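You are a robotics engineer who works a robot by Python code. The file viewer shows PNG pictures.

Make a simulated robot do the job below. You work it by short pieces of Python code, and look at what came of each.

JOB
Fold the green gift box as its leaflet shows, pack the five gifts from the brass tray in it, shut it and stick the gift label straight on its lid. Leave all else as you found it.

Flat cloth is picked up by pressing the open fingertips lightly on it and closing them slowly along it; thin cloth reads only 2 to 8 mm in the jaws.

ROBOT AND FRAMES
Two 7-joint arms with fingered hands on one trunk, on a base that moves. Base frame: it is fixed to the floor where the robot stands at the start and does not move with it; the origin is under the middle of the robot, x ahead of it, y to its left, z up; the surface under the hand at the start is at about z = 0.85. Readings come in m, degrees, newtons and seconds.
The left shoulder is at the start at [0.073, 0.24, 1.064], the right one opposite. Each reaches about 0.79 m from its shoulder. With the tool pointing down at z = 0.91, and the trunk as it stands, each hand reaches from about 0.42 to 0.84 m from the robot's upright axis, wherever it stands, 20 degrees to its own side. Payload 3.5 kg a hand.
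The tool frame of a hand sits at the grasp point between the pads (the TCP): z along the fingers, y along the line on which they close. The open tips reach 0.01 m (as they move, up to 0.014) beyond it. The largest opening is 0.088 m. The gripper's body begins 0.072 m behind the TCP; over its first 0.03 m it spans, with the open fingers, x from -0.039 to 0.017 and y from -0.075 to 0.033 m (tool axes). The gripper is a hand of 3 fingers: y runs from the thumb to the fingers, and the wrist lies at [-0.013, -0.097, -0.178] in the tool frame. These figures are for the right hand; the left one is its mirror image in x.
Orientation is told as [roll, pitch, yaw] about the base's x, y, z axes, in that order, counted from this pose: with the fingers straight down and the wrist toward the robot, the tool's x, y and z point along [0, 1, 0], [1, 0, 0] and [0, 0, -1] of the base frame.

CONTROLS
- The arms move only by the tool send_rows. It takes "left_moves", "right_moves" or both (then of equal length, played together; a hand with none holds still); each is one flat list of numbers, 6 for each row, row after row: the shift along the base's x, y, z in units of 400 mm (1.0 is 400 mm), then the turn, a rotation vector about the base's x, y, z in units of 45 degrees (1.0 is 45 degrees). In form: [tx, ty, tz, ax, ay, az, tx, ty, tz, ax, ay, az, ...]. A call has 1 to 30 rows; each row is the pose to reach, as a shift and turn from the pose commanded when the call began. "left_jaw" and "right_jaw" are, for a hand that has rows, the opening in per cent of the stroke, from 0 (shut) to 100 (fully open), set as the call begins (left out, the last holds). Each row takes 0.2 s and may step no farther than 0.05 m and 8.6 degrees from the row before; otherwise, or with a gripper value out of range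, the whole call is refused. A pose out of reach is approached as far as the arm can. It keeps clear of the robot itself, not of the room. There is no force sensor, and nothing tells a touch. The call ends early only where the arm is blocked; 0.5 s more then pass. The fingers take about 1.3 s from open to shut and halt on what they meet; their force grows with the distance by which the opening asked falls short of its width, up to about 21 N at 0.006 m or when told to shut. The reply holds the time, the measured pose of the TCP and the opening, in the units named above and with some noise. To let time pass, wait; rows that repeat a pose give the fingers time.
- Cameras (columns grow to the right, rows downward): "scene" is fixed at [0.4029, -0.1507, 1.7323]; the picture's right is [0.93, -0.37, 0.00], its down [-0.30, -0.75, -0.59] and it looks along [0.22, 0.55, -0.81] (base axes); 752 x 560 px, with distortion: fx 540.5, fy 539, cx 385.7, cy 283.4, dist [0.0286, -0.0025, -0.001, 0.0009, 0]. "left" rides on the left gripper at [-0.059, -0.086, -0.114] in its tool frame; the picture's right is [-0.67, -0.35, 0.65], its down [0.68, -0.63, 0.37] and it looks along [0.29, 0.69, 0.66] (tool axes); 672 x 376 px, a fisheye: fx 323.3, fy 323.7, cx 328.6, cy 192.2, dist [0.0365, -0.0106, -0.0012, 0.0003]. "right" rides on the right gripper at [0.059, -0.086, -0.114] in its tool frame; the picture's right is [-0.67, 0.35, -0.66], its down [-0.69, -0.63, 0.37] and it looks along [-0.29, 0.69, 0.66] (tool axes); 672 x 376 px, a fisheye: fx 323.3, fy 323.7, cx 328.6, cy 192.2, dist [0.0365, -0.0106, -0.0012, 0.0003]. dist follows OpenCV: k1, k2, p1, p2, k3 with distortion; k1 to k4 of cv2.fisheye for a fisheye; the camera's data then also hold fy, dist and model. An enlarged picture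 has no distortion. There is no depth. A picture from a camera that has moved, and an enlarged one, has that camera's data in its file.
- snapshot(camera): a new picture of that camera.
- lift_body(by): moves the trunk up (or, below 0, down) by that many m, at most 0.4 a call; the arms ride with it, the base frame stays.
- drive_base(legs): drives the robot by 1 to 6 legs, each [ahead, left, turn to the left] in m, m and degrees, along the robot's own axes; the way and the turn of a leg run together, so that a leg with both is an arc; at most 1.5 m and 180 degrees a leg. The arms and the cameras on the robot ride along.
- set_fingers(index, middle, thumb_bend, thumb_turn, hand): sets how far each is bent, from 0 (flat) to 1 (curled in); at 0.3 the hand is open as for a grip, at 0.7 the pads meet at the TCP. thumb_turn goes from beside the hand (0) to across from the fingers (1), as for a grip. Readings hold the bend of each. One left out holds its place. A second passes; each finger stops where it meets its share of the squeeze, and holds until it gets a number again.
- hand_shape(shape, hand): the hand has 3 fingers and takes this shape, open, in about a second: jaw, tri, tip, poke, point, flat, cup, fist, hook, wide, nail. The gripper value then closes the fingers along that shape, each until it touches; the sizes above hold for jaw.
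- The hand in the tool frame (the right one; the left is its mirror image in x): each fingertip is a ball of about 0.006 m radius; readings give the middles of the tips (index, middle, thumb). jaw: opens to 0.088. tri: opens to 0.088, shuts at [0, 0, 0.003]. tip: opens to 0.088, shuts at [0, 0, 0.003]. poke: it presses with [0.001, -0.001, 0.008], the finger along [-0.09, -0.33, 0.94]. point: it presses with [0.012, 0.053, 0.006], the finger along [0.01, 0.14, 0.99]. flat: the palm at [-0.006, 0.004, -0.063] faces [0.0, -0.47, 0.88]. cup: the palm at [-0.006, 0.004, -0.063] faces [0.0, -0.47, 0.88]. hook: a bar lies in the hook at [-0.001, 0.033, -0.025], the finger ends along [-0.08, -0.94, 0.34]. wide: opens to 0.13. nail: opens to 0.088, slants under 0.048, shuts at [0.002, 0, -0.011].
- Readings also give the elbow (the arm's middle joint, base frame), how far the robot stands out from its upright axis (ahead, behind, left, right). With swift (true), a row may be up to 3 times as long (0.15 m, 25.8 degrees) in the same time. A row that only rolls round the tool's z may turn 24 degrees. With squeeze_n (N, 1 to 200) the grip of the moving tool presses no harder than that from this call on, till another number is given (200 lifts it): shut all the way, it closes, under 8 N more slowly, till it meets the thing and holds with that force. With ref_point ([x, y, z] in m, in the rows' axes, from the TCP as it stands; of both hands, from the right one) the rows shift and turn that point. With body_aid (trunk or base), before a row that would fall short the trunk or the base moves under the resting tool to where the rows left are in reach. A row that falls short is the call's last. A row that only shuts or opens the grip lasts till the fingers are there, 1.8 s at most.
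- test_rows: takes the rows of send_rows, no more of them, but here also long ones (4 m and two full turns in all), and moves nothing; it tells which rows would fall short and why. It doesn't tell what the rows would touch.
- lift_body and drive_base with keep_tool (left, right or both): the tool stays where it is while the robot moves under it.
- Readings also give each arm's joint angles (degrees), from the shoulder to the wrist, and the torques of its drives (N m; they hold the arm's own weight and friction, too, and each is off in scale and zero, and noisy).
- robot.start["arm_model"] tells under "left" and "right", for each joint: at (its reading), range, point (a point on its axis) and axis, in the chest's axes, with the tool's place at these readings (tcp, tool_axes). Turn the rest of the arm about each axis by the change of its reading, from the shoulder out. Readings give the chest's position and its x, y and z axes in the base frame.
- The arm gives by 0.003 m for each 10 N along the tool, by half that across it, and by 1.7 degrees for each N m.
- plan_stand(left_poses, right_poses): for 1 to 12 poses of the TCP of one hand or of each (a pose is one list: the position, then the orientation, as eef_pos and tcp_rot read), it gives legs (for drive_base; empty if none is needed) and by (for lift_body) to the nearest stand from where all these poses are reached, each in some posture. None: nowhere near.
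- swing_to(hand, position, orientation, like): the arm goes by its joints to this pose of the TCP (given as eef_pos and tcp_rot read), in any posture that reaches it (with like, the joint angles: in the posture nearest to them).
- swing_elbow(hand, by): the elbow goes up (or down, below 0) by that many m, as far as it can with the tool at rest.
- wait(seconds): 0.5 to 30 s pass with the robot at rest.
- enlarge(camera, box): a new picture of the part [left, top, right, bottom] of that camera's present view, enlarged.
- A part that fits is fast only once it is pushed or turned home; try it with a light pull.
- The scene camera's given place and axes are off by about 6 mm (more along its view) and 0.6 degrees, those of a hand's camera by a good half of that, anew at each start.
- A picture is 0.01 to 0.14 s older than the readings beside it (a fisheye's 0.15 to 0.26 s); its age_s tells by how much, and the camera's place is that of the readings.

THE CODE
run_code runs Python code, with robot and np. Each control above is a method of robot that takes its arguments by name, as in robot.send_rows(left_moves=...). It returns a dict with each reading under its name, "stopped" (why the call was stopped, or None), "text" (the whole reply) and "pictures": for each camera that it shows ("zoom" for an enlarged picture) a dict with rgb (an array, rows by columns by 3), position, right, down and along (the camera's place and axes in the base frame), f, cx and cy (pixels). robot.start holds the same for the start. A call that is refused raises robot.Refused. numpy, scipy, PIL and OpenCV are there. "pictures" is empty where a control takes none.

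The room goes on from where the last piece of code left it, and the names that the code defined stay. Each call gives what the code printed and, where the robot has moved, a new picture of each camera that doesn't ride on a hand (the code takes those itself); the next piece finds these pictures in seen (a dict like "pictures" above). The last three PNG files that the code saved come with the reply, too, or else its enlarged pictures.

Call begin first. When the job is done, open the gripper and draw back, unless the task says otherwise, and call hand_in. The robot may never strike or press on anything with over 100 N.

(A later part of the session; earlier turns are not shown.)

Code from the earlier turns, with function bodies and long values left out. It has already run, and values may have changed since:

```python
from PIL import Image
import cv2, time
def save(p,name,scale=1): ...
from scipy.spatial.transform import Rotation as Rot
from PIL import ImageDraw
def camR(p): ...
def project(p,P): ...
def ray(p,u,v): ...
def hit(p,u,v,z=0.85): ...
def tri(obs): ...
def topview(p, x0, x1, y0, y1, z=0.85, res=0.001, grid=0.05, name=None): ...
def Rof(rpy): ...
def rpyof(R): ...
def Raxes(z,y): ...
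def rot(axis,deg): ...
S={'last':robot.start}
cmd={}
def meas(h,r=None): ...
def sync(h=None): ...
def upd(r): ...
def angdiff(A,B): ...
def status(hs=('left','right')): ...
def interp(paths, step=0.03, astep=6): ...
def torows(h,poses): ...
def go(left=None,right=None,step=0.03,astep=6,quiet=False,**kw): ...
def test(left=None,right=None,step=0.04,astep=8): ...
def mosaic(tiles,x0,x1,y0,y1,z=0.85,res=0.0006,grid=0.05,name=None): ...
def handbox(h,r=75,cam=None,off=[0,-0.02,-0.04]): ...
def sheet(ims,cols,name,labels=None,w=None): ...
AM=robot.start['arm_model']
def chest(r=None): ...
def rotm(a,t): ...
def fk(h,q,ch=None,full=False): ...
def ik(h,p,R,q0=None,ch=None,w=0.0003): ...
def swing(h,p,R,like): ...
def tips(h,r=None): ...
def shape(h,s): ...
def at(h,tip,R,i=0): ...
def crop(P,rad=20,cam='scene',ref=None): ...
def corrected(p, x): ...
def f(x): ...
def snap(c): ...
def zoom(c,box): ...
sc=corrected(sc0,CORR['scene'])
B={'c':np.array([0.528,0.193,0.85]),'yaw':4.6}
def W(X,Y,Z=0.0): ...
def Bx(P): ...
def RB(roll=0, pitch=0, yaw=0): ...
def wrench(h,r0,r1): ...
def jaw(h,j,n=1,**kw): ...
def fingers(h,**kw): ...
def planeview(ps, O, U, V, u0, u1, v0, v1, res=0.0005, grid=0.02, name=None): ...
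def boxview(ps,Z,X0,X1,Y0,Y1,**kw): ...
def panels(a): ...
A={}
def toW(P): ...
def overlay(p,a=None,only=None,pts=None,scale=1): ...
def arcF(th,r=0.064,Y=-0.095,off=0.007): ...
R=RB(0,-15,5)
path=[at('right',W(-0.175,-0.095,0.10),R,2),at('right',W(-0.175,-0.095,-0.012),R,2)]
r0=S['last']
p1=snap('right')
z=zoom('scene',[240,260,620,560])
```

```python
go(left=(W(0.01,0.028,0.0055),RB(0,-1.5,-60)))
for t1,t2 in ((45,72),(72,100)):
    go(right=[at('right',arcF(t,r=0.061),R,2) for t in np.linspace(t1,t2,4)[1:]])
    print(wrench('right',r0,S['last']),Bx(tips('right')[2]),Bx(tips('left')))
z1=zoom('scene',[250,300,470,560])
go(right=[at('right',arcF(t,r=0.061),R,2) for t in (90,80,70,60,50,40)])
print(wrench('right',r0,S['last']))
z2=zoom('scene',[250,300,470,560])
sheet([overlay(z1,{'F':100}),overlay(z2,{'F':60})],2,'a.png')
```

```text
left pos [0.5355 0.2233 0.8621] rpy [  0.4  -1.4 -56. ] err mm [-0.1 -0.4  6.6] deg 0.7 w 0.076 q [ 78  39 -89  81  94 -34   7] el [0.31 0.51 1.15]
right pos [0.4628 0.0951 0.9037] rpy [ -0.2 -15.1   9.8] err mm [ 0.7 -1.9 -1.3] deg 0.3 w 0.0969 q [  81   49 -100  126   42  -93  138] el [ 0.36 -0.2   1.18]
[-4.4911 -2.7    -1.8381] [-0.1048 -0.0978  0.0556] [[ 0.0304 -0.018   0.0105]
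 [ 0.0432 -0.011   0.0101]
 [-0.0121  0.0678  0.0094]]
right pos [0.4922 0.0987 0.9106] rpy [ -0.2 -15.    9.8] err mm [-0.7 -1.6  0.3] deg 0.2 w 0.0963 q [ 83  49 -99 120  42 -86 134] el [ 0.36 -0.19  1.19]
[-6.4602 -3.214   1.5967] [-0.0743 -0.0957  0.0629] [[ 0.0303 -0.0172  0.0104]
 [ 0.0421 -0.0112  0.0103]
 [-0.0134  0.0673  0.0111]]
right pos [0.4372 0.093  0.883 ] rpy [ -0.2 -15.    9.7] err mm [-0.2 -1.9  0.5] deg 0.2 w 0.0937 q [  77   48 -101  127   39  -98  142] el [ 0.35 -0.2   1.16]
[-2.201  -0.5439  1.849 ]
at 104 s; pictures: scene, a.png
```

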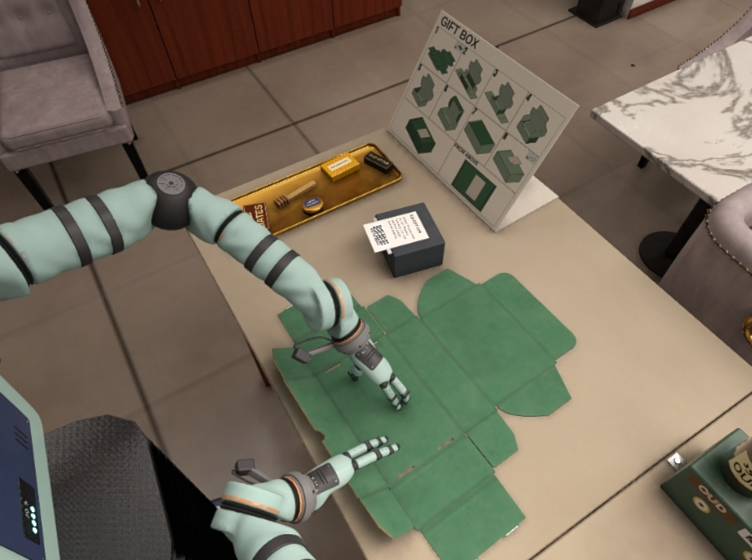

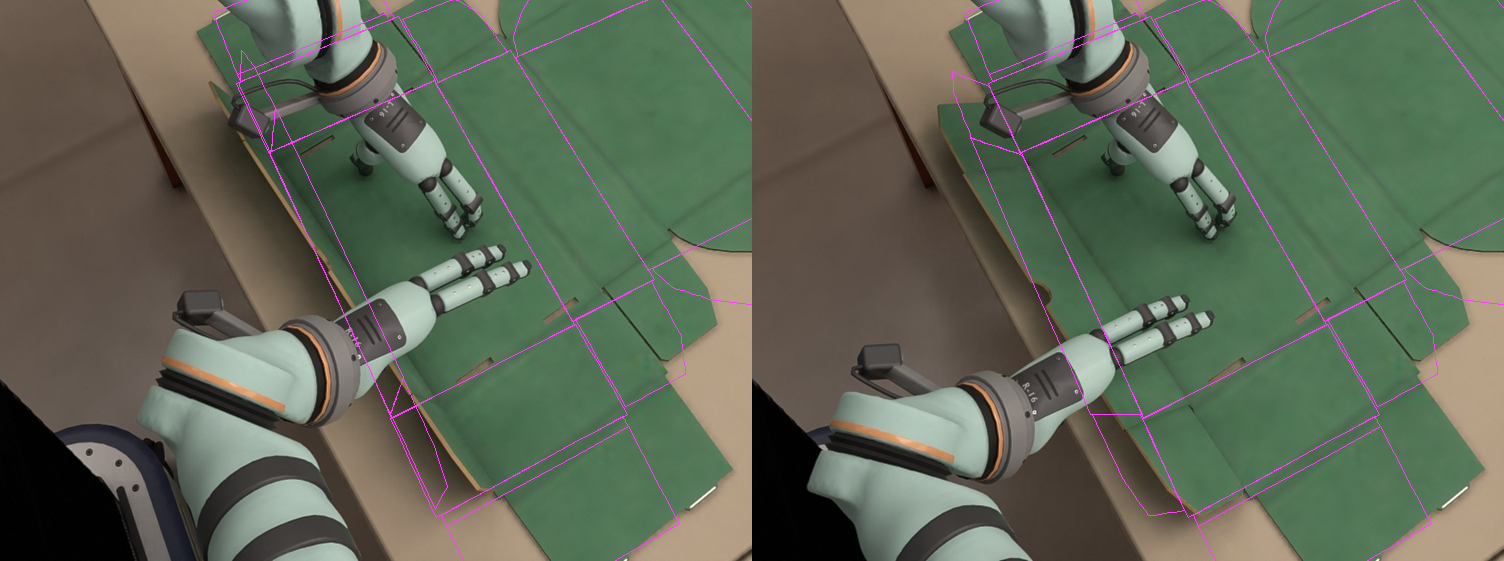

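```python
from scipy.optimize import minimize
def classes(p):
    im=cv2.GaussianBlur(p['rgb'],(3,3),0).astype(float)+1; r,g,b=im[...,0],im[...,1],im[...,2]
    green=(g>1.28*r)&(g>1.22*b)&(g>22)
    table=(r>1.06*g)&(g>1.04*b)&(r>60)
    return green,table
def silh(p,P,sc_=1):
    H,Wd=p['rgb'].shape[:2]; m=np.zeros((H,Wd),np.uint8)
    for n,Q in P.items():
        if n[0]=='T' and n!='Tuck': continue
        Q=toW(Q)
        if p.get('dist') is not None: Q=np.concatenate([np.linspace(Q[i],Q[(i+1)%len(Q)],5)[:-1] for i in range(len(Q))])
        uv=project(p,Q)
        if (np.abs(uv)<9000).all(): cv2.fillPoly(m,[np.round(uv*16).astype(np.int32)],255,cv2.LINE_AA,4)
    return m
def fit(ps,keys=(),pose=True,verbose=True):
    ps=ps if isinstance(ps,list) else [ps]; Ws=[]
    for p in ps:
        g,t=classes(p); Ws.append((t.astype(np.float32)-g.astype(np.float32))/255)
    c0=B['c'].copy(); y0=B['yaw']; a0=dict(A)
    def setx(x):
        k=0
        if pose: B['c']=c0+[x[0]*0.001,x[1]*0.001,0]; B['yaw']=y0+x[2]*0.3; k=3
        for i,n in enumerate(keys): A[n]=a0.get(n,0)+x[k+i]
    def f(x):
        setx(x); P=panels(A); return sum(float((silh(p,P)*w).sum()) for p,w in zip(ps,Ws))
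    n=(3 if pose else 0)+len(keys); x=np.zeros(n); best=f(x)
    for st in (8,4,2,1,0.5):
        for it in range(12):
            imp=False
            for i in range(n):
                for s in (st,-st):
                    while True:
                        y=x.copy(); y[i]+=s; v=f(y)
                        if v<best-0.5: best=v; x=y; imp=True
                        else: break
            if not imp: break
    setx(x)
    if verbose: print('box',B['c'],'yaw %.1f'%B['yaw'],{k:round(float(v),1) for k,v in A.items()})
go(right=[at('right',arcF(25,r=0.085),R,2),at('right',W(-0.17,-0.13,0.10),R,2),at('right',W(-0.12,-0.33,0.16),R,2)])
A['F']=50; B['yaw']=12
z=zoom('scene',[240,240,640,560]); t=time.time(); fit(z,['F']); print(time.time()-t)
overlay(z).save('a.png')
```

```text
right pos [ 0.465  -0.1384  1.0041] rpy [ -0.1 -14.8   9.8] err mm [ 2.   0.1 -1.9] deg 0.3 w 0.0932 q [  12   31   17  134   70 -110   44] el [ 0.14 -0.23  0.94]
box [0.5443 0.197  0.85  ] yaw 12.6 {'F': 45.0}
0.4082024097442627
at 110 s; pictures: scene, a.png
```

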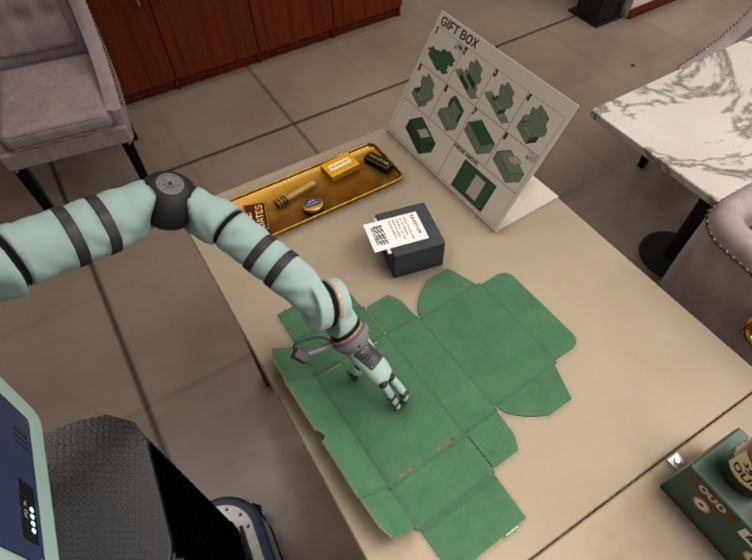

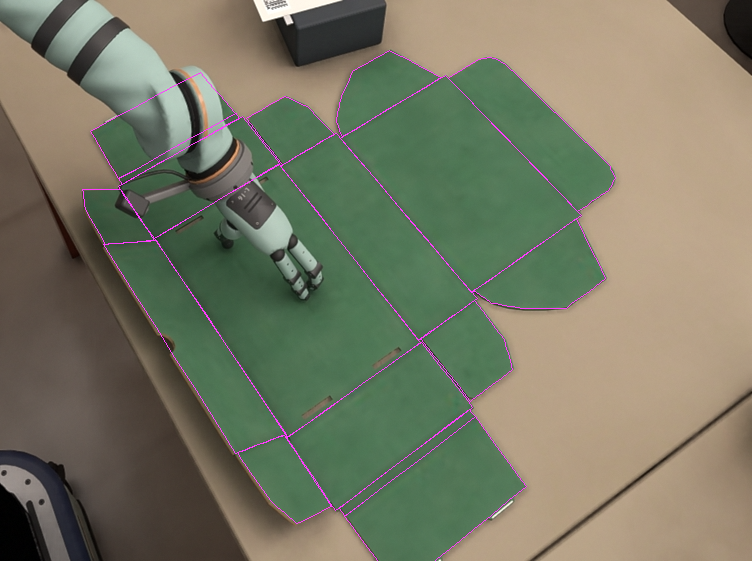

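```python
P0=np.array([0.55,0.0,1.12]); v=sc['position']-P0; v/=np.linalg.norm(v)
zt=np.array([0.7,0.7,0.]); zt-=v*(zt@v); zt/=np.linalg.norm(zt); Rh=np.array([v,np.cross(zt,v),zt]).T
print(test(right=[(np.array([0.5,-0.1,1.1]),cmd['right'][1]),(P0,Rh)]))
go(right=[(np.array([0.5,-0.1,1.1]),cmd['right'][1]),(P0,Rh)])
def profile(h='right'):
    p,R=meas(h); z=crop(p+R@np.array([0,-0.01,-0.07]),105)
    return planeview(z,p,-R[:,2],-R[:,1],-0.02,0.19,-0.10,0.14,res=0.0005,grid=0.02)
ims=[profile()]; labs=['thumbhook flat']
fingers('right',index=1,middle=1); upd(robot.wait(seconds=3)); ims.append(profile()); labs.append('thumbhook curled'); print(S['last']['right_fingertips'])
shape('right','nail'); jaw('right',45); upd(robot.wait(seconds=1)); ims.append(profile()); labs.append('nail45'); print(S['last']['right_fingertips'])
for s in ('point','poke','jaw'):
    shape('right',s); upd(robot.wait(seconds=1.5)); ims.append(profile()); labs.append(s); print(s,S['last']['right_fingertips'])
sheet(ims,3,'a.png',['          '*4+l for l in labs])
```

```text
every row is in reach
right fingertips at the last pose, as now bent (base frame): [[0.591, -0.074, 1.121], [0.605, -0.073, 1.105], [0.524, 0.011, 1.116]]
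right pos [ 0.5508 -0.0011  1.119 ] rpy [109.    0.4 -44.9] err mm [ 0.8 -1.1 -1. ] deg 0.2 w 0.0932 q [ 13  -5   5 122  16 -28  96] el [ 0.12 -0.05  0.9 ]
[[0.0041, -0.0108, -0.0406], [-0.0086, -0.0122, -0.0425], [0.0003, -0.027, -0.0109]]
[[0.0017, 0.0256, -0.0116], [-0.0072, -0.003, -0.0409], [0.0008, -0.0275, -0.0117]]
point [[0.0119, 0.0527, -0.0002], [-0.0077, -0.0059, -0.0477], [0.0152, 0.0253, -0.023]]
poke [[0.0025, 0.0004, 0.0021], [-0.0085, -0.0027, -0.0402], [0.0048, -0.003, -0.034]]
jaw [[0.0046, 0.0491, 0.0023], [-0.0088, 0.0496, 0.0026], [-0.0004, -0.0495, 0.001]]
at 137 s; pictures: scene, a.png
```

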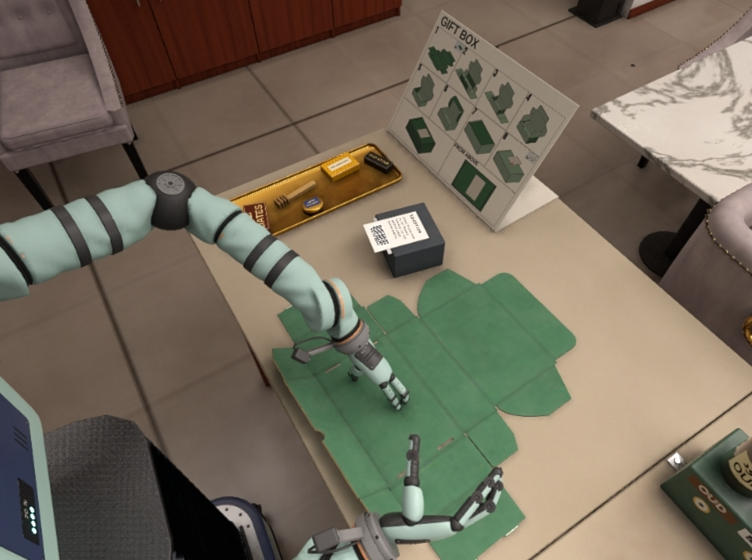

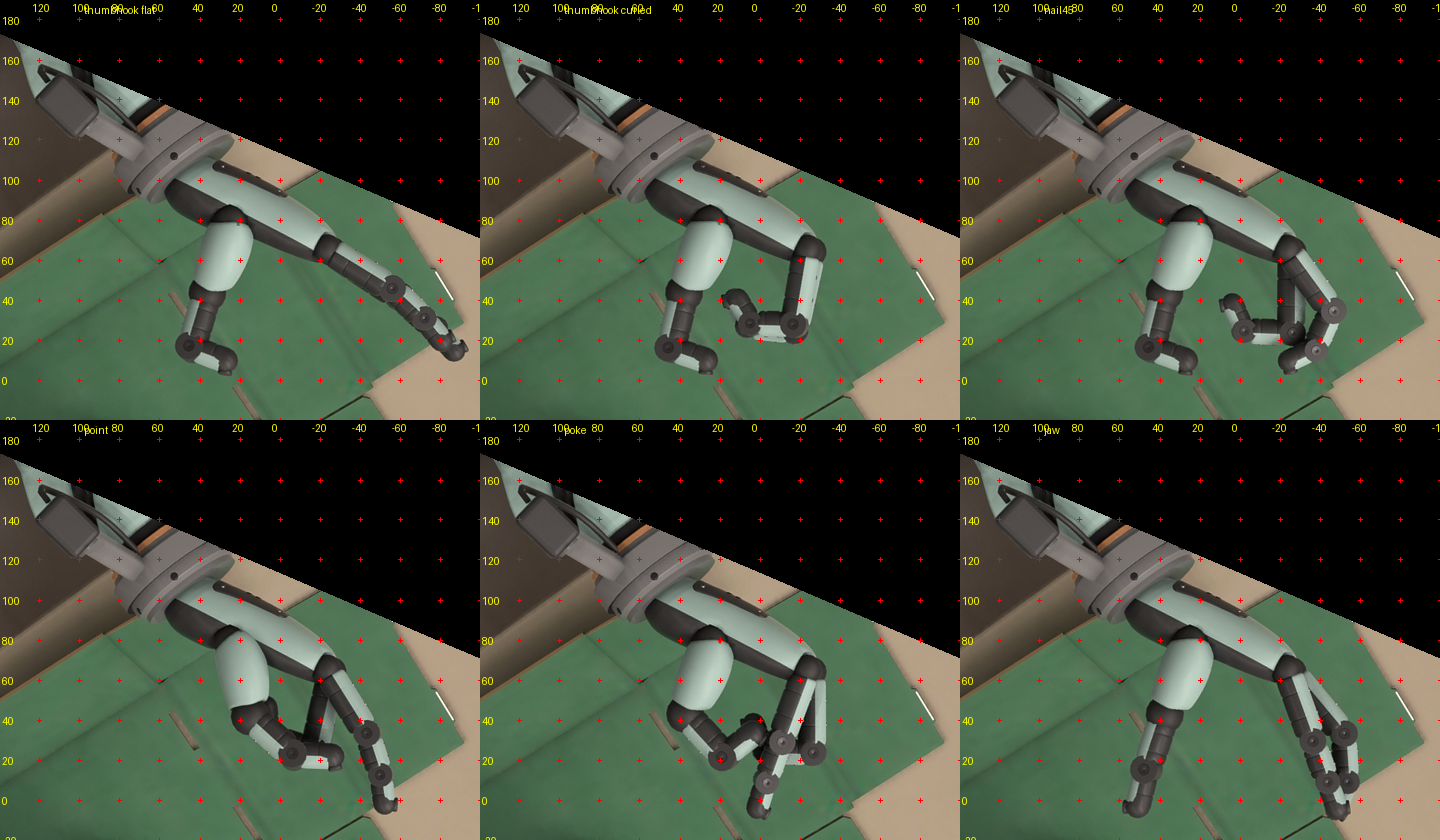

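```python
def chain(base,tip,Ls,k,sgn):
    base=np.array(base,float); d=np.array(tip)-base; Ld=np.linalg.norm(d); u=d/Ld
    n=np.cross([1,0,0],u); n/=np.linalg.norm(n)
    bs=np.linspace(0,2.0,101); ang=np.stack([0*bs,k[0]*bs,(k[0]+k[1])*bs],1)
    z=(np.array(Ls)*np.exp(1j*sgn*ang)).cumsum(1); i=np.argmin(abs(abs(z[:,2])-Ld)); z=z[i]*np.exp(-1j*np.angle(z[i,2]))*Ld/abs(z[i,2])
    return [base]+[base+u*c.real+n*c.imag for c in z]
def handmodel(h,T=None):
    T=np.array(S['last'][h+'_fingertips'] if T is None else T,float); m=np.array([1,1,1.]) if h=='right' else np.array([-1,1,1.]); T=T*m
    C=[];Rd=[];N=[]
    def seg(a,b,r0,r1,name,n=4):
        for t in np.linspace(0,1,n): C.append(np.array(a)*(1-t)+np.array(b)*t); Rd.append(r0*(1-t)+r1*t); N.append(name)
    for i,(nm,x) in enumerate((('idx',0.009),('mid',-0.009))):
        J=chain([x,0.025,-0.066],T[i],[0.040,0.021,0.015],(1,0.75),1)
        seg(J[0],J[1],.008,.0075,nm+'1',6); seg(J[1],J[2],.0075,.0065,nm+'2'); seg(J[2],J[3],.0065,.006,nm+'3')
    J=chain([0.006,-0.025,-0.078],T[2],[0.038,0.027,0.020],(0.6,1),-1)
    seg(J[0],J[1],.014,.010,'th1',5); seg(J[1],J[2],.008,.007,'th2'); seg(J[2],J[3],.007,.006,'th3')
    for x in (-0.012,0.008): seg([x,0.018,-0.070],[x,-0.04,-0.095],.010,.015,'palm',6)
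    seg([-0.0126,-0.055,-0.122],[-0.0126,-0.097,-0.178],.036,.045,'wrist',4)
    seg([0.063,-0.092,-0.122],[0.063,-0.092,-0.122],.021,.021,'cam',1); seg([0.02,-0.07,-0.125],[0.055,-0.09,-0.125],.008,.008,'cam',3)
    return np.array(C)*m,np.array(Rd),N
def world(h,pose=None,T=None,elbow=None):
    p,R=pose or cmd[h]; C,Rd,N=handmodel(h,T); C=p+C@R.T
    if elbow is not None:
        w=p+R@np.array([-0.0126 if h=='right' else 0.0126,-0.097,-0.178]); e=np.linspace(w,np.array(elbow),8)[1:]
        C=np.r_[C,e]; Rd=np.r_[Rd,[0.045]*7]; N=N+['arm']*7
    return C,Rd,N
def polydist(P,C):
    n=np.cross(P[1]-P[0],P[2]-P[1]); n/=np.linalg.norm(n); d=(C-P[0])@n; Q=C-d[:,None]*n
    ins=np.ones(len(C),bool); de=np.full(len(C),1e9)
    for i in range(len(P)):
        a,b=P[i],P[(i+1)%len(P)]; ins&=(np.cross(b-a,Q-a)@n)>=0
        t=np.clip((C-a)@(b-a)/((b-a)@(b-a)),0,1); de=np.minimum(de,np.linalg.norm(C-a-t[:,None]*(b-a),axis=1))
    return np.where(ins,abs(d),de)
def clear(h,pose=None,a=None,T=None,thr=0.012,other=None,elbow=None):
    C,Rd,N=world(h,pose,T,elbow); out={}
    for n,P in panels(A if a is None else a).items():
        if n[0]=='T' and n!='Tuck': continue
        d=polydist(toW(P),C)-Rd-0.001
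        for i in np.where(d<thr)[0]: out[(n,N[i])]=min(out.get((n,N[i]),1),d[i])
    on=(C[:,0]+Rd)>0.425-0.167*C[:,1]; d=C[:,2]-Rd-0.85
    for i in np.where(on&(d<thr))[0]: out[('table',N[i])]=min(out.get(('table',N[i]),1),d[i])
    if other is not None:
        C2,R2,N2=other; D=np.linalg.norm(C[:,None]-C2[None],axis=2)-Rd[:,None]-R2[None]; i,j=np.unravel_index(D.argmin(),D.shape)
        if D[i,j]<0.04: out[('other '+N2[j],N[i])]=D[i,j]
    return ' '.join('%s/%s:%d'%(k[0],k[1],round(v*1000)) for k,v in sorted(out.items(),key=lambda kv:kv[1]))
TIPS={'point':np.array([[0.0119,0.0527,-0.0002],[-0.0077,-0.0059,-0.0477],[0.0152,0.0253,-0.023]]),'poke':np.array([[0.0025,0.0004,0.0021],[-0.0085,-0.0027,-0.0402],[0.0048,-0.003,-0.034]]),
'jaw':np.array([[0.0046,0.0491,0.0023],[-0.0088,0.0496,0.0026],[-0.0004,-0.0495,0.001]]),'nail':np.array([[0.0017,0.0256,-0.0116],[-0.0072,-0.003,-0.0409],[0.0008,-0.0275,-0.0117]]),
'shut':np.array([[0.005,0.006,0.003],[-0.009,0.006,0.003],[0,-0.007,0.003]]),'thook':np.array([[0.0091,0.0807,-0.021],[-0.0088,0.0889,-0.015],[-0.0002,-0.0266,-0.0102]])}
def TT(h,s): return TIPS[s]*([1,1,1] if h=='right' else [-1,1,1])
def atT(T,tip,R,i=0): return (np.array(tip,float)-R@T[i],R)
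print(np.round(np.array(chain([0.009,0.025,-0.066],TIPS['nail'][0],[0.040,0.021,0.015],(1,0.75),1))*1000),np.round(np.array(chain([0.006,-0.025,-0.078],TIPS['nail'][2],[0.038,0.027,0.020],(0.6,1),-1))*1000))
hold=(W(0.025,0,0.006),RB(0,-1.5,-90)); print(test(left=[(cmd['left'][0]+[0,0,0.02],cmd['left'][1]),(hold[0]+[0,0,0.02],hold[1]),hold]))
R=RB(0,-40,30); T=TT('right','point')
for th in (40,60,80,100,125):
    print(th,clear('right',atT(T,arcF(th,0.058,-0.005),R),{'F':max(th,45)},T,other=world('left',hold)),'|',clear('left',hold,{'F':th}))
```

```text
[[  9.  25. -66.]
 [  5.  49. -35.]
 [  2.  40. -16.]
 [  2.  26. -12.]] [[  6. -25. -78.]
 [  4. -47. -47.]
 [  1. -46. -20.]
 [  1. -28. -12.]]
every row is in reach
left fingertips at the last pose, as now bent (base frame): [[0.574, 0.153, 0.856], [0.588, 0.155, 0.855], [0.558, 0.246, 0.854]]
40 F/idx2:0 F/idx3:0 F/idx1:9 | base/th3:-5 base/mid3:-4 base/idx3:-3 table/th3:-3 table/mid3:-2 table/idx3:-1 base/mid2:11 base/idx2:11
60 F/idx2:-2 F/idx3:-2 F/idx1:12 | base/th3:-5 base/mid3:-4 base/idx3:-3 table/th3:-3 table/mid3:-2 table/idx3:-1 base/mid2:11 base/idx2:11
80 F/idx3:0 F/idx2:3 | base/th3:-5 base/mid3:-4 base/idx3:-3 table/th3:-3 table/mid3:-2 table/idx3:-1 base/mid2:11 base/idx2:11
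100 F/idx3:0 F/idx2:8 | base/th3:-5 base/mid3:-4 base/idx3:-3 table/th3:-3 table/mid3:-2 table/idx3:-1 base/mid2:11 base/idx2:11
125 F/idx3:0 | base/th3:-5 base/mid3:-4 base/idx3:-3 table/th3:-3 table/mid3:-2 table/idx3:-1 base/mid2:11 base/idx2:11
at 139 s; pictures: scene
```

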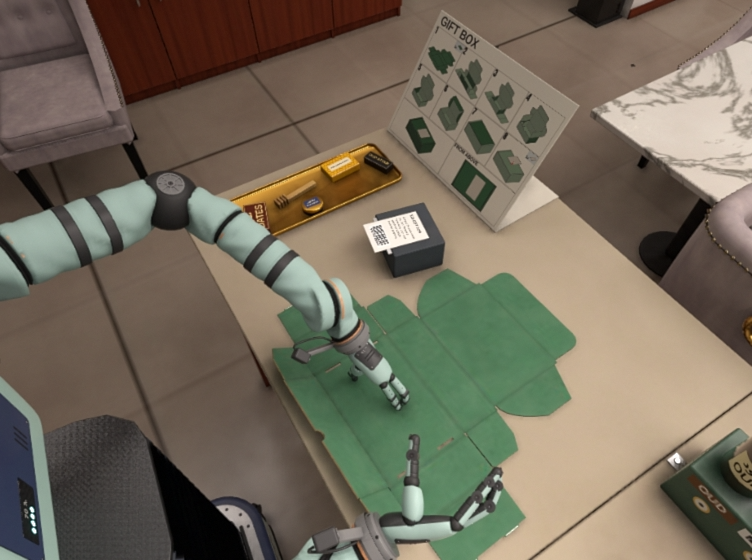

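```python
p,Rl=cmd['left']; dR=rot([0,0,1],-6.5); c=B['c'].copy(); c2=np.array([0.535,0.190,0.85])
go(left=(c2+dR@(p-c)+[0,0,0.002],dR@Rl),step=0.006,astep=1.5)
go(left=(cmd['left'][0]+[0,0,0.025],cmd['left'][1]))
shape('right','point')
go(right=(np.array([0.40,-0.06,1.05]),RB(0,-40,30)))
r=upd(robot.swing_elbow(hand='right',by=0.2)); status()
B['yaw']=6; B['c']=c2
z=zoom('scene',[240,240,640,560]); fit(z,['F']); overlay(z).save('a.png')
```

```text
left pos [0.5291 0.2192 0.8613] rpy [  0.3  -1.4 -62.2] err mm [-0.2  1.7  3.8] deg 0.4 w 0.0759 q [ 77  38 -86  80 102 -37  -5] el [0.31 0.51 1.14]
left pos [0.5297 0.2169 0.8826] rpy [  0.3  -1.4 -62.2] err mm [ 0.4 -0.6  0.1] deg 0.4 w 0.0808 q [ 79  40 -86  82 102 -39  -3] el [0.31 0.52 1.15]
right pos [ 0.4001 -0.0632  1.0514] rpy [ -0.4 -39.8  43.2] err mm [ 0.1 -3.2  1.4] deg 0.5 w 0.0 q [-25  88  12 140  16  -6  65] el [ 0.06 -0.39  1.18]
left pos [0.5308 0.217  0.8818] rpy [  0.3  -1.4 -62.2] err mm [ 1.5 -0.5 -0.7] deg 0.4 w 0.0806 q [ 79  39 -87  81 103 -38  -4] el [0.31 0.51 1.16]
right pos [ 0.4002 -0.0633  1.0509] rpy [ -0.3 -39.8  42.9] err mm [ 0.2 -3.3  0.9] deg 0.3 w 0.0 q [-49 105  28 138 -66 -21 160] el [ 0.09 -0.37  1.27]
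box [0.544 0.197 0.85 ] yaw 12.6 {'F': 46.0}
at 152 s; pictures: scene, a.png
```

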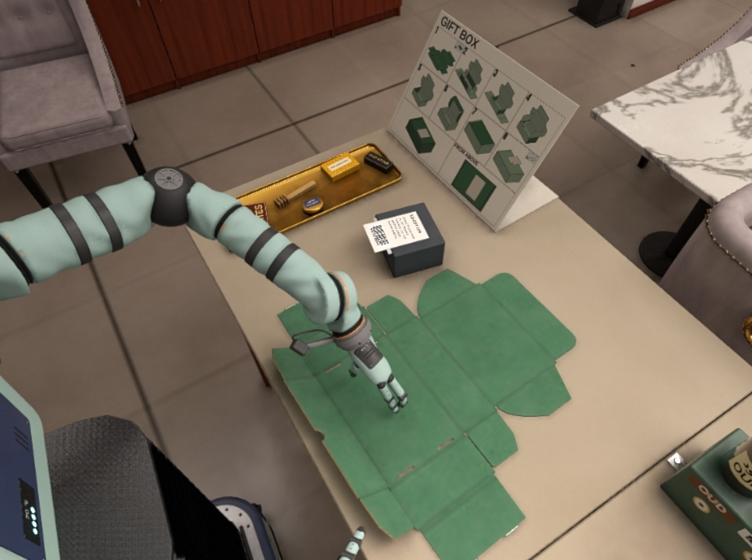

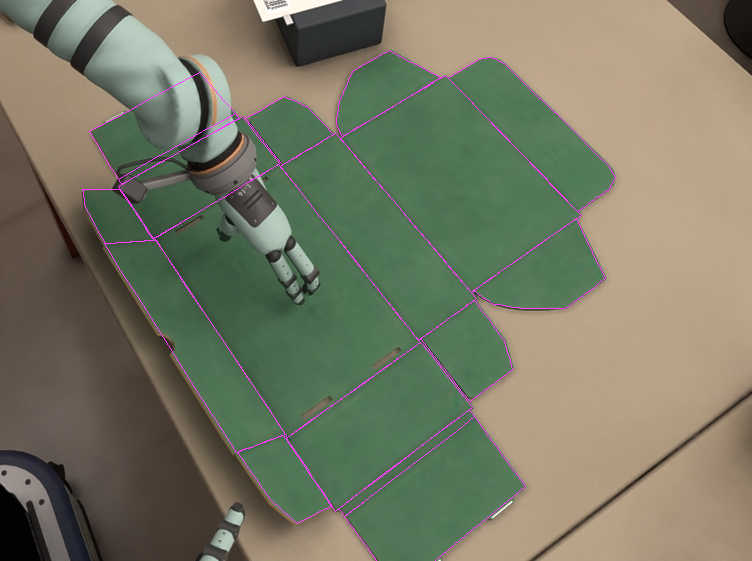

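```python
def fastik(h,p,R,q,ch=None,n=40,null=None):
    q=np.array(q,float); rg=np.array(AM[h]['range'])
    for it in range(n):
        P,T,pts,axs=fk(h,q,ch,full=True); e=np.r_[p-P,0.2*Rot.from_matrix(R@T.T).as_rotvec()]
        if np.linalg.norm(e)<2e-4: break
        J=np.r_[np.cross(axs,P-pts).T,0.2*axs.T]; dq=J.T@np.linalg.solve(J@J.T+1e-4*np.eye(6),e)
        dq*=min(1,0.35/abs(dq).max()); q=np.clip(q+np.degrees(dq),rg[:,0],rg[:,1])
    return q,np.linalg.norm(e)
def postures(h,poses,N=60,top=4,seed=0):
    rng=np.random.default_rng(seed); rg=np.array(AM[h]['range']); out=[]
    for k in range(N):
        q=np.array([rng.uniform(0,140),rng.uniform(10,100),rng.uniform(-120,20),rng.uniform(60,120),rng.uniform(-140,140),rng.uniform(-100,100),rng.uniform(-150,150)])
        qs=[];m=1e9;el=[]
        for p,R in poses:
            q,e=fastik(h,p,R,q)
            if e>0.001: break
            qs.append(q); E=fk(h,q,full=True)[2][3]; el.append(E)
            mm=np.minimum(q-rg[:,0],rg[:,1]-q); mm[3]=99; mm[5]=min(125-abs(q[5]),abs(q[5])+15); mm[1]=min(mm[1],q[1]+5,130-q[1])
            m=min(m,mm.min(),(E[2]-0.90)*600 if E[0]>0.25 else 99)
        else: out.append((m,qs,el))
    out.sort(key=lambda x:-x[0])
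    for m,qs,el in out[:top]: print('margin %d'%m,np.round(qs[0]).astype(int),'->',np.round(qs[-1]).astype(int),'el',np.round(el[0],2),np.round(el[-1],2))
    return [o[1][0] for o in out[:top]]
R=RB(0,-40,25); T=TT('right','point')
pre=atT(T,W(-0.18,-0.03,0.12),R)
path=[atT(T,W(-0.17,-0.03,0.03),R)]+[atT(T,arcF(th,0.058,-0.005),R) for th in np.arange(35,126,10)]
Q=postures('right',[pre]+path)
```

```text
margin 52 [ 38  63 -82 144 -21 -69 110] -> [ 47  48 -80 112 -25 -52 114] el [ 0.22 -0.31  1.07] [ 0.28 -0.24  1.04]
margin 52 [ 38  63 -81 144 -21 -68 109] -> [ 47  47 -79 112 -25 -51 113] el [ 0.22 -0.31  1.07] [ 0.28 -0.24  1.04]
margin 52 [ 37  63 -80 144 -21 -68 108] -> [ 46  47 -78 112 -25 -51 112] el [ 0.22 -0.31  1.07] [ 0.27 -0.24  1.04]
margin 51 [ 33  62 -77 144 -21 -66 105] -> [ 43  47 -75 112 -24 -49 109] el [ 0.21 -0.31  1.06] [ 0.26 -0.24  1.03]
at 152 s; pictures: none, as the robot has not moved
```

```python
hold=(W(0.0,0,0.0055),RB(0,-1.5,-90))
print(clear('left',hold,{'F':128}))
go(left=[(hold[0]+[0,0,0.025],hold[1]),(hold[0]+[0,0,0.010],hold[1])],quiet=True); l0=S['last']
go(left=hold); print(wrench('left',l0,S['last']),Bx(tips('left')))
pre=atT(T,W(-0.148,-0.015,0.10),R)
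q,e=fastik('right',*pre,Q[0]); print(q,e)
swing('right',*pre,q)
go(right=atT(T,W(-0.148,-0.01,0.03),R)); r0=S['last']
for ths in ((40,50,60),(70,80,90,100)):
    go(right=[atT(T,arcF(th,0.058,-0.005),R) for th in ths]); print(wrench('right',r0,S['last']),Bx(tips('right')[0]),Bx(tips('left'))[:,2])
A['F']=95; z=zoom('scene',[240,240,640,560]); fit(z,['F']); overlay(z).save('a.png')
```

```text
base/mid3:-5 base/th3:-5 base/idx3:-4 table/mid3:-3 table/th3:-3 table/idx3:-2 base/mid2:9 base/idx2:11 table/mid2:11
left pos [0.5439 0.1936 0.8612] rpy [  0.4  -1.9 -77.7] err mm [-0.1 -3.4  5.7] deg 0.6 w 0.0805 q [ 74  29 -76  63 121 -53 -35] el [0.32 0.47 1.11]
[ 1.5771  2.0045 12.5103] [[-0.0058 -0.0524  0.0103]
 [ 0.0083 -0.0539  0.0096]
 [-0.0011  0.0472  0.0088]]
[ 40.8293  57.1851 -81.7107 135.4088 -20.8095 -66.0483 110.2053] 2.9419620819553325e-05
right pos [0.3783 0.1162 0.9158] rpy [  0.1 -40.2  37.2] err mm [0. 0. 0.] deg 0.0 w 0.0 q [ 35  57 -76 136 -21 -63 105] el [ 0.22 -0.29  1.04]
right pos [0.3771 0.1209 0.8461] rpy [ -0.1 -39.8  37.9] err mm [-0.  -0.1  0.1] deg 0.3 w 0.0 q [ 31  52 -79 124 -35 -57 111] el [ 0.21 -0.28  1.01]
right pos [0.4092 0.134  0.8658] rpy [ -0.2 -39.7  38. ] err mm [-0.9  0.5  2.1] deg 0.4 w 0.0 q [ 37  51 -78 123 -27 -56 109] el [ 0.23 -0.27  1.02]
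[-3.6376 -3.586  -0.9715] [-0.1155 -0.0055  0.0439] [0.0089 0.0088 0.0092]
right pos [0.445  0.1409 0.8781] rpy [ -0.3 -39.9  38.2] err mm [-2.4 -0.9  2.8] deg 0.5 w 0.0806 q [ 41  50 -75 119 -23 -52 107] el [ 0.25 -0.26  1.03]
[-8.9499 -6.4623  1.2257] [-0.0777 -0.0048  0.0631] [0.0086 0.0085 0.0089]
box [0.5445 0.198  0.85  ] yaw 12.6 {'F': 95.0}
at 164 s; pictures: scene, a.png
```

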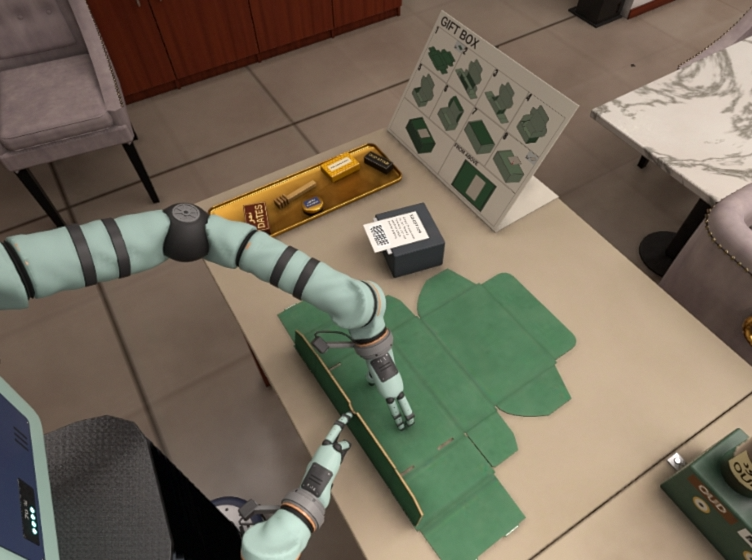

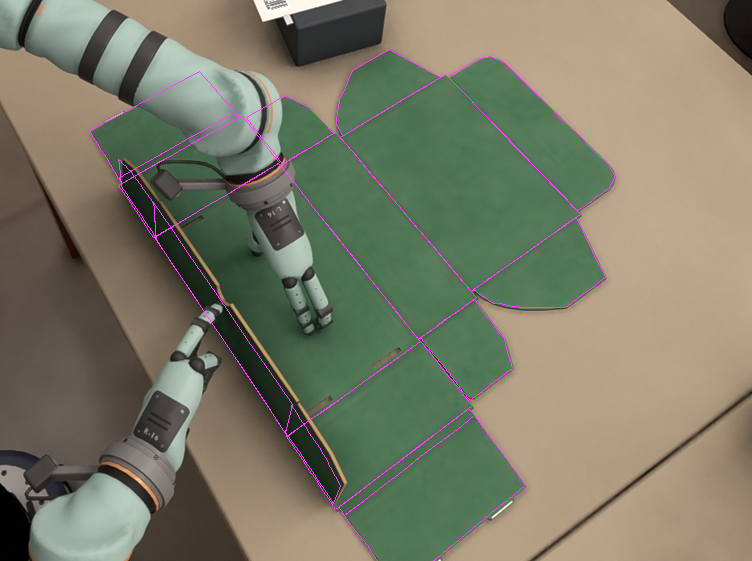

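```python
go(right=[atT(T,arcF(th,0.055,-0.016),R) for th in (104,112,120,127)]); print(wrench('right',r0,S['last']),Bx(tips('right')[0]))
A['F']=120; z1=zoom('scene',[250,300,470,560]); i1=overlay(z1)
upd(robot.wait(seconds=1.0))
go(right=[atT(T,arcF(th,0.055,-0.016),R) for th in (115,100,85,70)])
A['F']=90; z2=zoom('scene',[250,300,470,560]); i2=overlay(z2)
sheet([i1,i2],2,'a.png')
```

```text
right pos [0.4716 0.1371 0.867 ] rpy [ -0.2 -40.   38.2] err mm [-2.5 -0.3  1.9] deg 0.5 w 0.0806 q [ 43  49 -75 113 -26 -47 110] el [ 0.26 -0.25  1.04]
[-11.7629  -6.7118   4.74  ] [-0.0548 -0.0153  0.0483]
right pos [0.4215 0.1261 0.8657] rpy [ -0.1 -39.8  38. ] err mm [-1.   0.2 -0.6] deg 0.4 w 0.0 q [ 37  52 -76 121 -28 -54 109] el [ 0.23 -0.27  1.02]
at 171 s; pictures: scene, a.png
```

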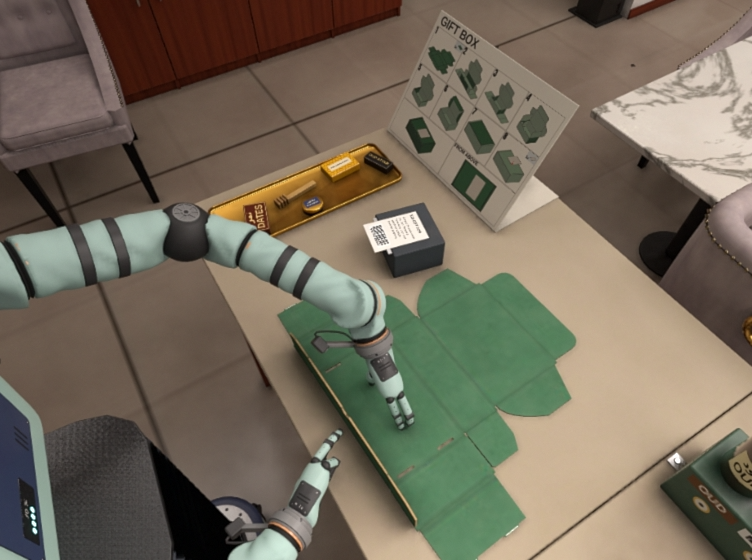

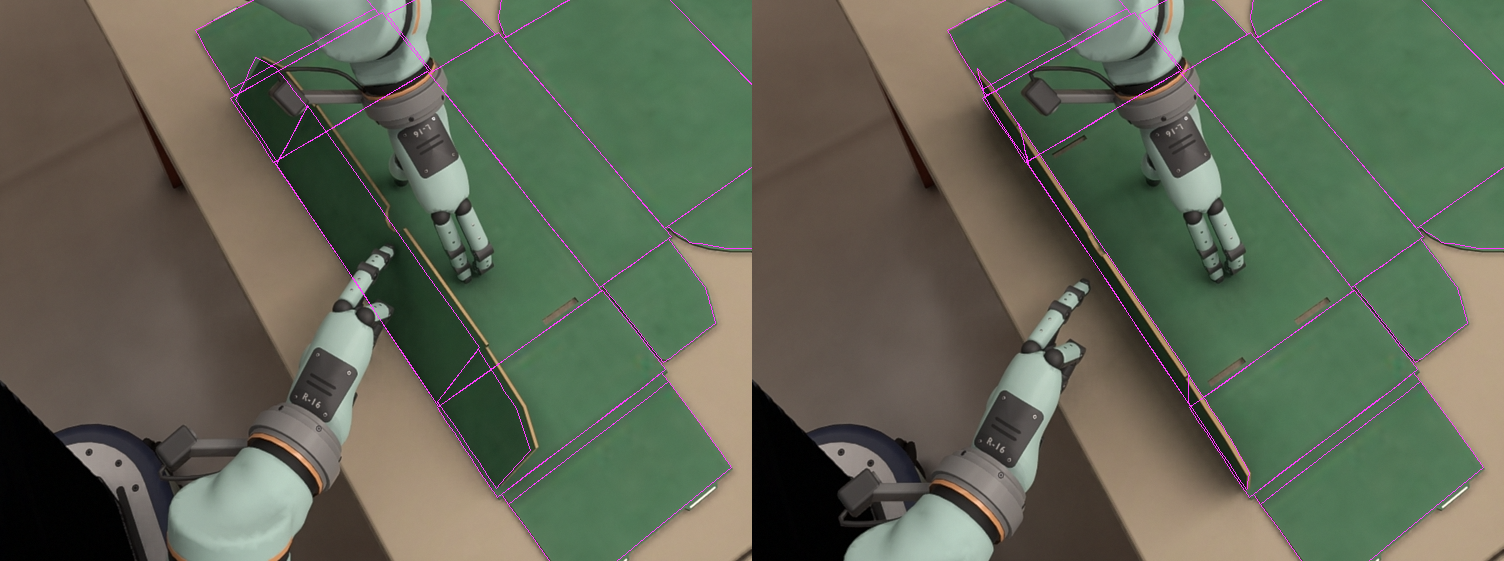

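```python
A['F']=90
go(right=[atT(T,W(-0.14,-0.03,0.10),R),atT(T,W(-0.10,-0.28,0.18),RB(0,-20,25))])
go(left=[(W(0,0,0.11),hold[1]),(W(-0.078,0.025,0.11),RB(0,0,-0))])
jaw('left',50)
go(left=(W(-0.078,0.025,0.052),RB(0,0,0)))
print(jaw('left',0,2)); print(S['last']['left_fingertips'])
z=zoom('scene',[240,240,640,560]); fit(z); overlay(z).save('a.png')
```

```text
right pos [ 0.4758 -0.1381  1.0112] rpy [ -0.3 -20.   37.9] err mm [-0.3 -1.4 -0.6] deg 0.3 w 0.0 q [ 126  103 -148  121   28    3   62] el [ 0.15 -0.36  1.31]
left pos [0.4631 0.2049 0.9625] rpy [ 0.3 -0.3 12.3] err mm [ 0.2 -0.5  2.5] deg 0.5 w 0.0859 q [103  34 -99 110  83 -92 142] el [0.33 0.46 1.26]
left pos [0.4626 0.2063 0.9051] rpy [ 0.3 -0.1 12.1] err mm [-0.3  0.9  3.1] deg 0.6 w 0.0432 q [  96   31 -102  107   75  -90  143] el [0.34 0.45 1.22]
0.0
[[-0.0043, 0.0041, 0.0016], [0.0093, 0.0037, 0.0043], [0.0001, -0.0062, 0.0025]]
box [0.5455 0.1975 0.85  ] yaw 12.6 {'F': 90.0}
at 185 s; pictures: scene, a.png
```

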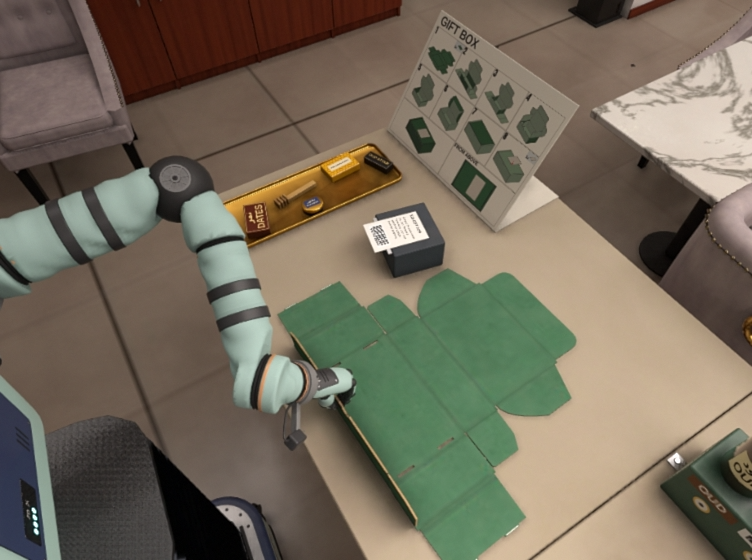

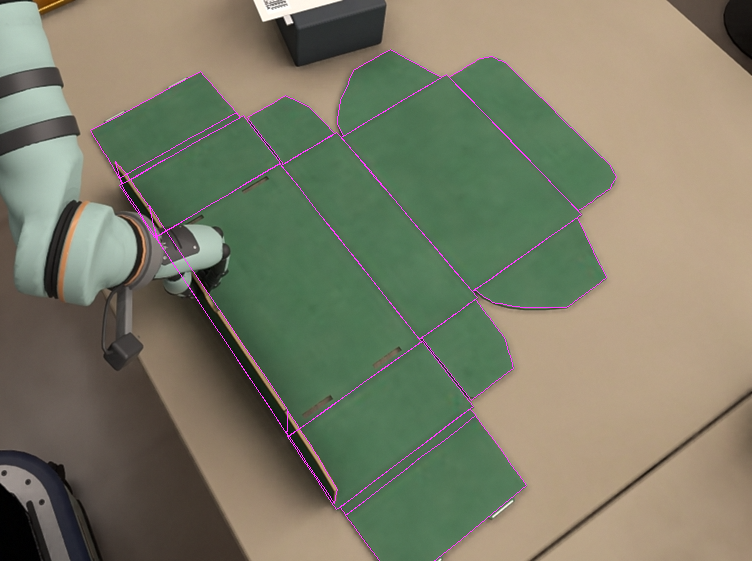

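```python
def movebox(h,c2,yaw2,lift=0.0,step=0.01,astep=2.5):
    p,Rl=cmd[h]; c=B['c'].copy(); d=yaw2-B['yaw']; c2=np.array([c2[0],c2[1],0.85]); n=max(2,int(abs(d)/8)+1); path=[]
    for t in np.linspace(0,1,n+1)[1:]:
        dR=rot([0,0,1],d*t); path.append((c+(c2-c)*t+dR@(p-c)+[0,0,lift*(t<1)],dR@Rl))
    ok=go(**{h:path},step=step,astep=astep)
    if ok: B['c']=c2; B['yaw']=yaw2
    return ok
movebox('left',(0.505,0.18),-10)
z=zoom('scene',[240,240,640,560]); fit(z); overlay(z).save('a.png')
```

```text
left pos [0.4303 0.2182 0.9025] rpy [  0.3  -0.3 -10.2] err mm [-1.5 -0.8  0.5] deg 0.5 w 0.0 q [  93   40 -103  118   59  -76  124] el [0.32 0.5  1.22]
box [0.518 0.204 0.85 ] yaw 9.2 {'F': 90.0}
at 188 s; pictures: scene, a.png
```

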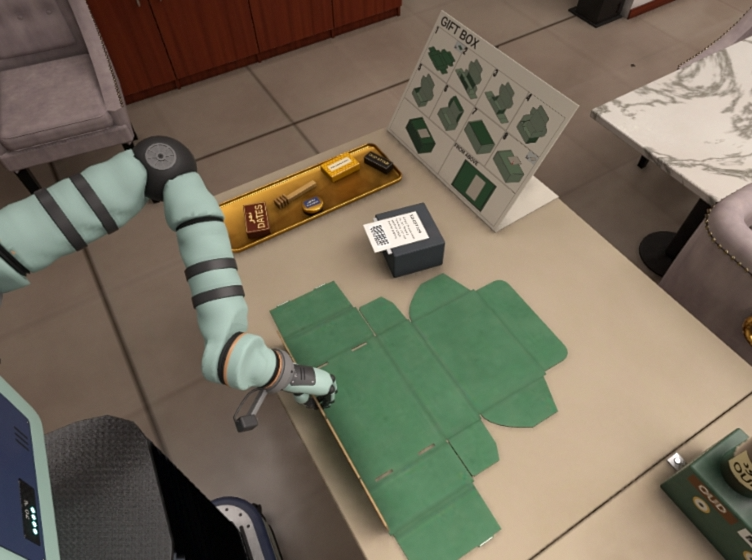

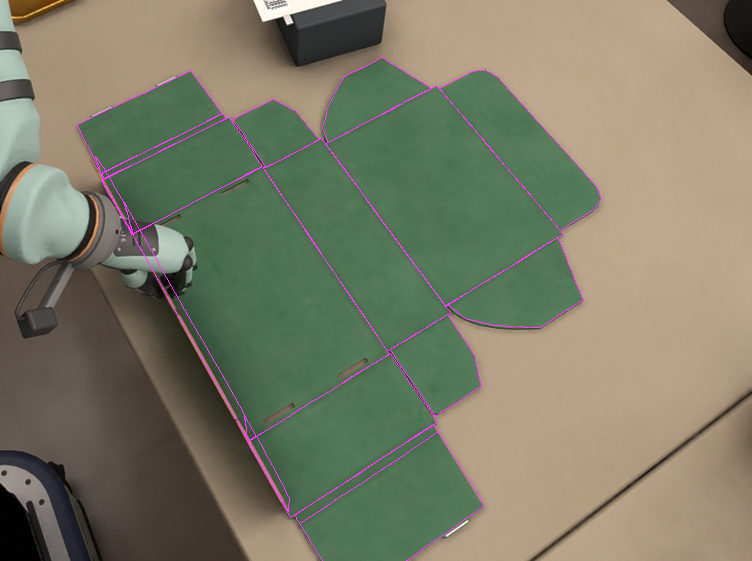

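```python
shape('right','jaw'); jaw('right',50)
g=(W(-0.078,-0.098,0.052),RB(0,0,14))
print(clear('right',g,other=world('left',elbow=S['last']['left_elbow'])))
print(test(right=[(g[0]+[0,-0.03,0.08],g[1]),g]))
Q=postures('right',[(g[0]+[0,-0.05,0.09],g[1]),g,(g[0]+[-0.03,0,0],RB(0,0,0))],N=30,top=2)
swing('right',g[0]+[0,-0.12,0.12],g[1],Q[0])
go(right=[(g[0]+[0,0,0.06],g[1]),g])
jaw('right',0,2)
def movebox2(c2,yaw2,hs=('left','right'),turn=1.0):
    c=B['c'].copy(); d=yaw2-B['yaw']; c2=np.array([c2[0],c2[1],0.85]); n=max(2,int(abs(d)/8)+1); P={}
    for h in hs:
        p,Rl=cmd[h]; P[h]=[(c+(c2-c)*t+rot([0,0,1],d*t)@(p-c),rot([0,0,1],d*t*(turn[h] if isinstance(turn,dict) else turn))@Rl) for t in np.linspace(0,1,n+1)[1:]]
    ok=go(**P,step=0.01,astep=2.5)
    if ok: B['c']=c2; B['yaw']=yaw2
    return ok
movebox2((0.517,0.178),-9,turn={'left':0.2,'right':0.6})
z=zoom('scene',[240,240,640,560]); fit(z); overlay(z).save('a.png')
```

```text
other cam/cam:17
every row is in reach
right fingertips at the last pose, as now bent (base frame): [[0.48, 0.111, 0.897], [0.486, 0.098, 0.898], [0.432, 0.084, 0.898]]
margin 36 [ 93  69 -93 129  69 -66  95] -> [ 83  49 -96 125  61 -89 130] el [ 0.31 -0.27  1.26] [ 0.36 -0.2   1.19]
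margin 30 [ 84  69 -82 129  72 -72  92] -> [ 75  50 -87 125  61 -94 126] el [ 0.31 -0.28  1.24] [ 0.35 -0.21  1.16]
right pos [ 0.4571 -0.0268  1.0216] rpy [-0.1  0.  23.3] err mm [0. 0. 0.] deg 0.0 w 0.0437 q [ 106   86 -105  132   75  -53   79] el [ 0.24 -0.31  1.3 ]
right pos [0.4566 0.0956 0.9037] rpy [ 0.1  0.2 22.7] err mm [-0.1  0.8  1.7] deg 0.5 w 0.0437 q [  90   53 -103  120   53  -65  110] el [ 0.35 -0.2   1.22]
left pos [0.4392 0.2181 0.9036] rpy [  0.5  -0.2 -13.9] err mm [-0.6 -1.1  1.6] deg 0.6 w 0.0 q [  93   41 -103  116   58  -71  118] el [0.32 0.5  1.22]
right pos [0.4251 0.0931 0.9031] rpy [ 0.   0.  12.2] err mm [ 0.5 -0.3  1.1] deg 0.1 w 0.0 q [  88   50 -102  127   57  -82  130] el [ 0.36 -0.19  1.22]
box [0.512 0.181 0.85 ] yaw -9.9 {'F': 90.0}
at 199 s; pictures: scene, a.png
```

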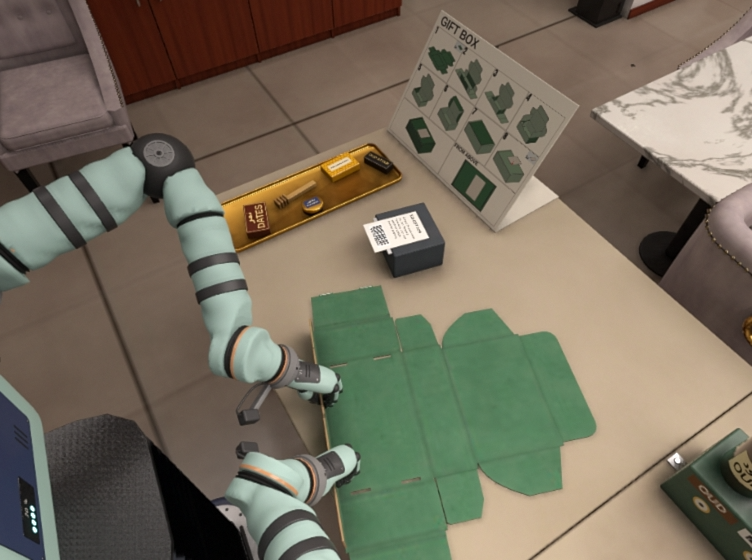

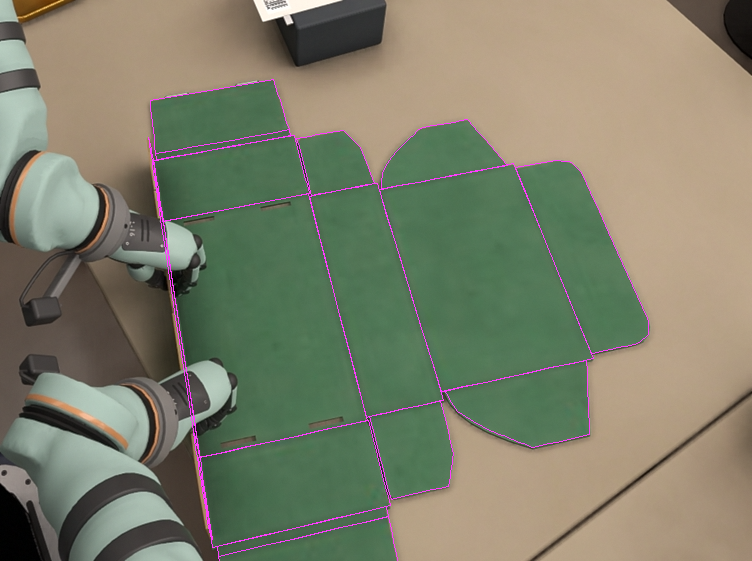

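```python
go(left=[cmd['left']],right=[cmd['right']],left_jaw=50,right_jaw=50,quiet=True)
up=np.array([0,0,0.07])
go(left=[(cmd['left'][0]+up,cmd['left'][1]),(np.array([0.48,0.45,1.03]),Rof([0,0,-60]))],right=[(cmd['right'][0]+up,cmd['right'][1]),(np.array([0.48,-0.15,1.03]),Rof([0,0,40]))])
go(left=(np.array([0.46,0.42,1.03]),Rof([0,10,-100])))
save(snap('left'),'a.png',1.5)
z=zoom('scene',[0,330,340,560]); save(z,'b.png')
```

```text
left pos [0.481  0.449  1.0288] rpy [  0.2  -0.3 -60.4] err mm [ 1.  -1.  -1.2] deg 0.5 w 0.0431 q [ 90  81 -90  98 141 -53 -31] el [0.18 0.65 1.27]
right pos [ 0.4777 -0.1471  1.0306] rpy [ 0.1 -0.1 39.6] err mm [-2.3  2.9  0.6] deg 0.4 w 0.044 q [  96  101 -101  116  116  -40    2] el [ 0.17 -0.35  1.29]
left pos [0.4619 0.4177 1.0308] rpy [   0.5    9.6 -100.3] err mm [ 1.9 -2.3  0.8] deg 0.7 w 0.0431 q [ 94  70 -88  92 152 -82 -50] el [0.23 0.62 1.27]
at 206 s; pictures: scene, a.png, b.png
```

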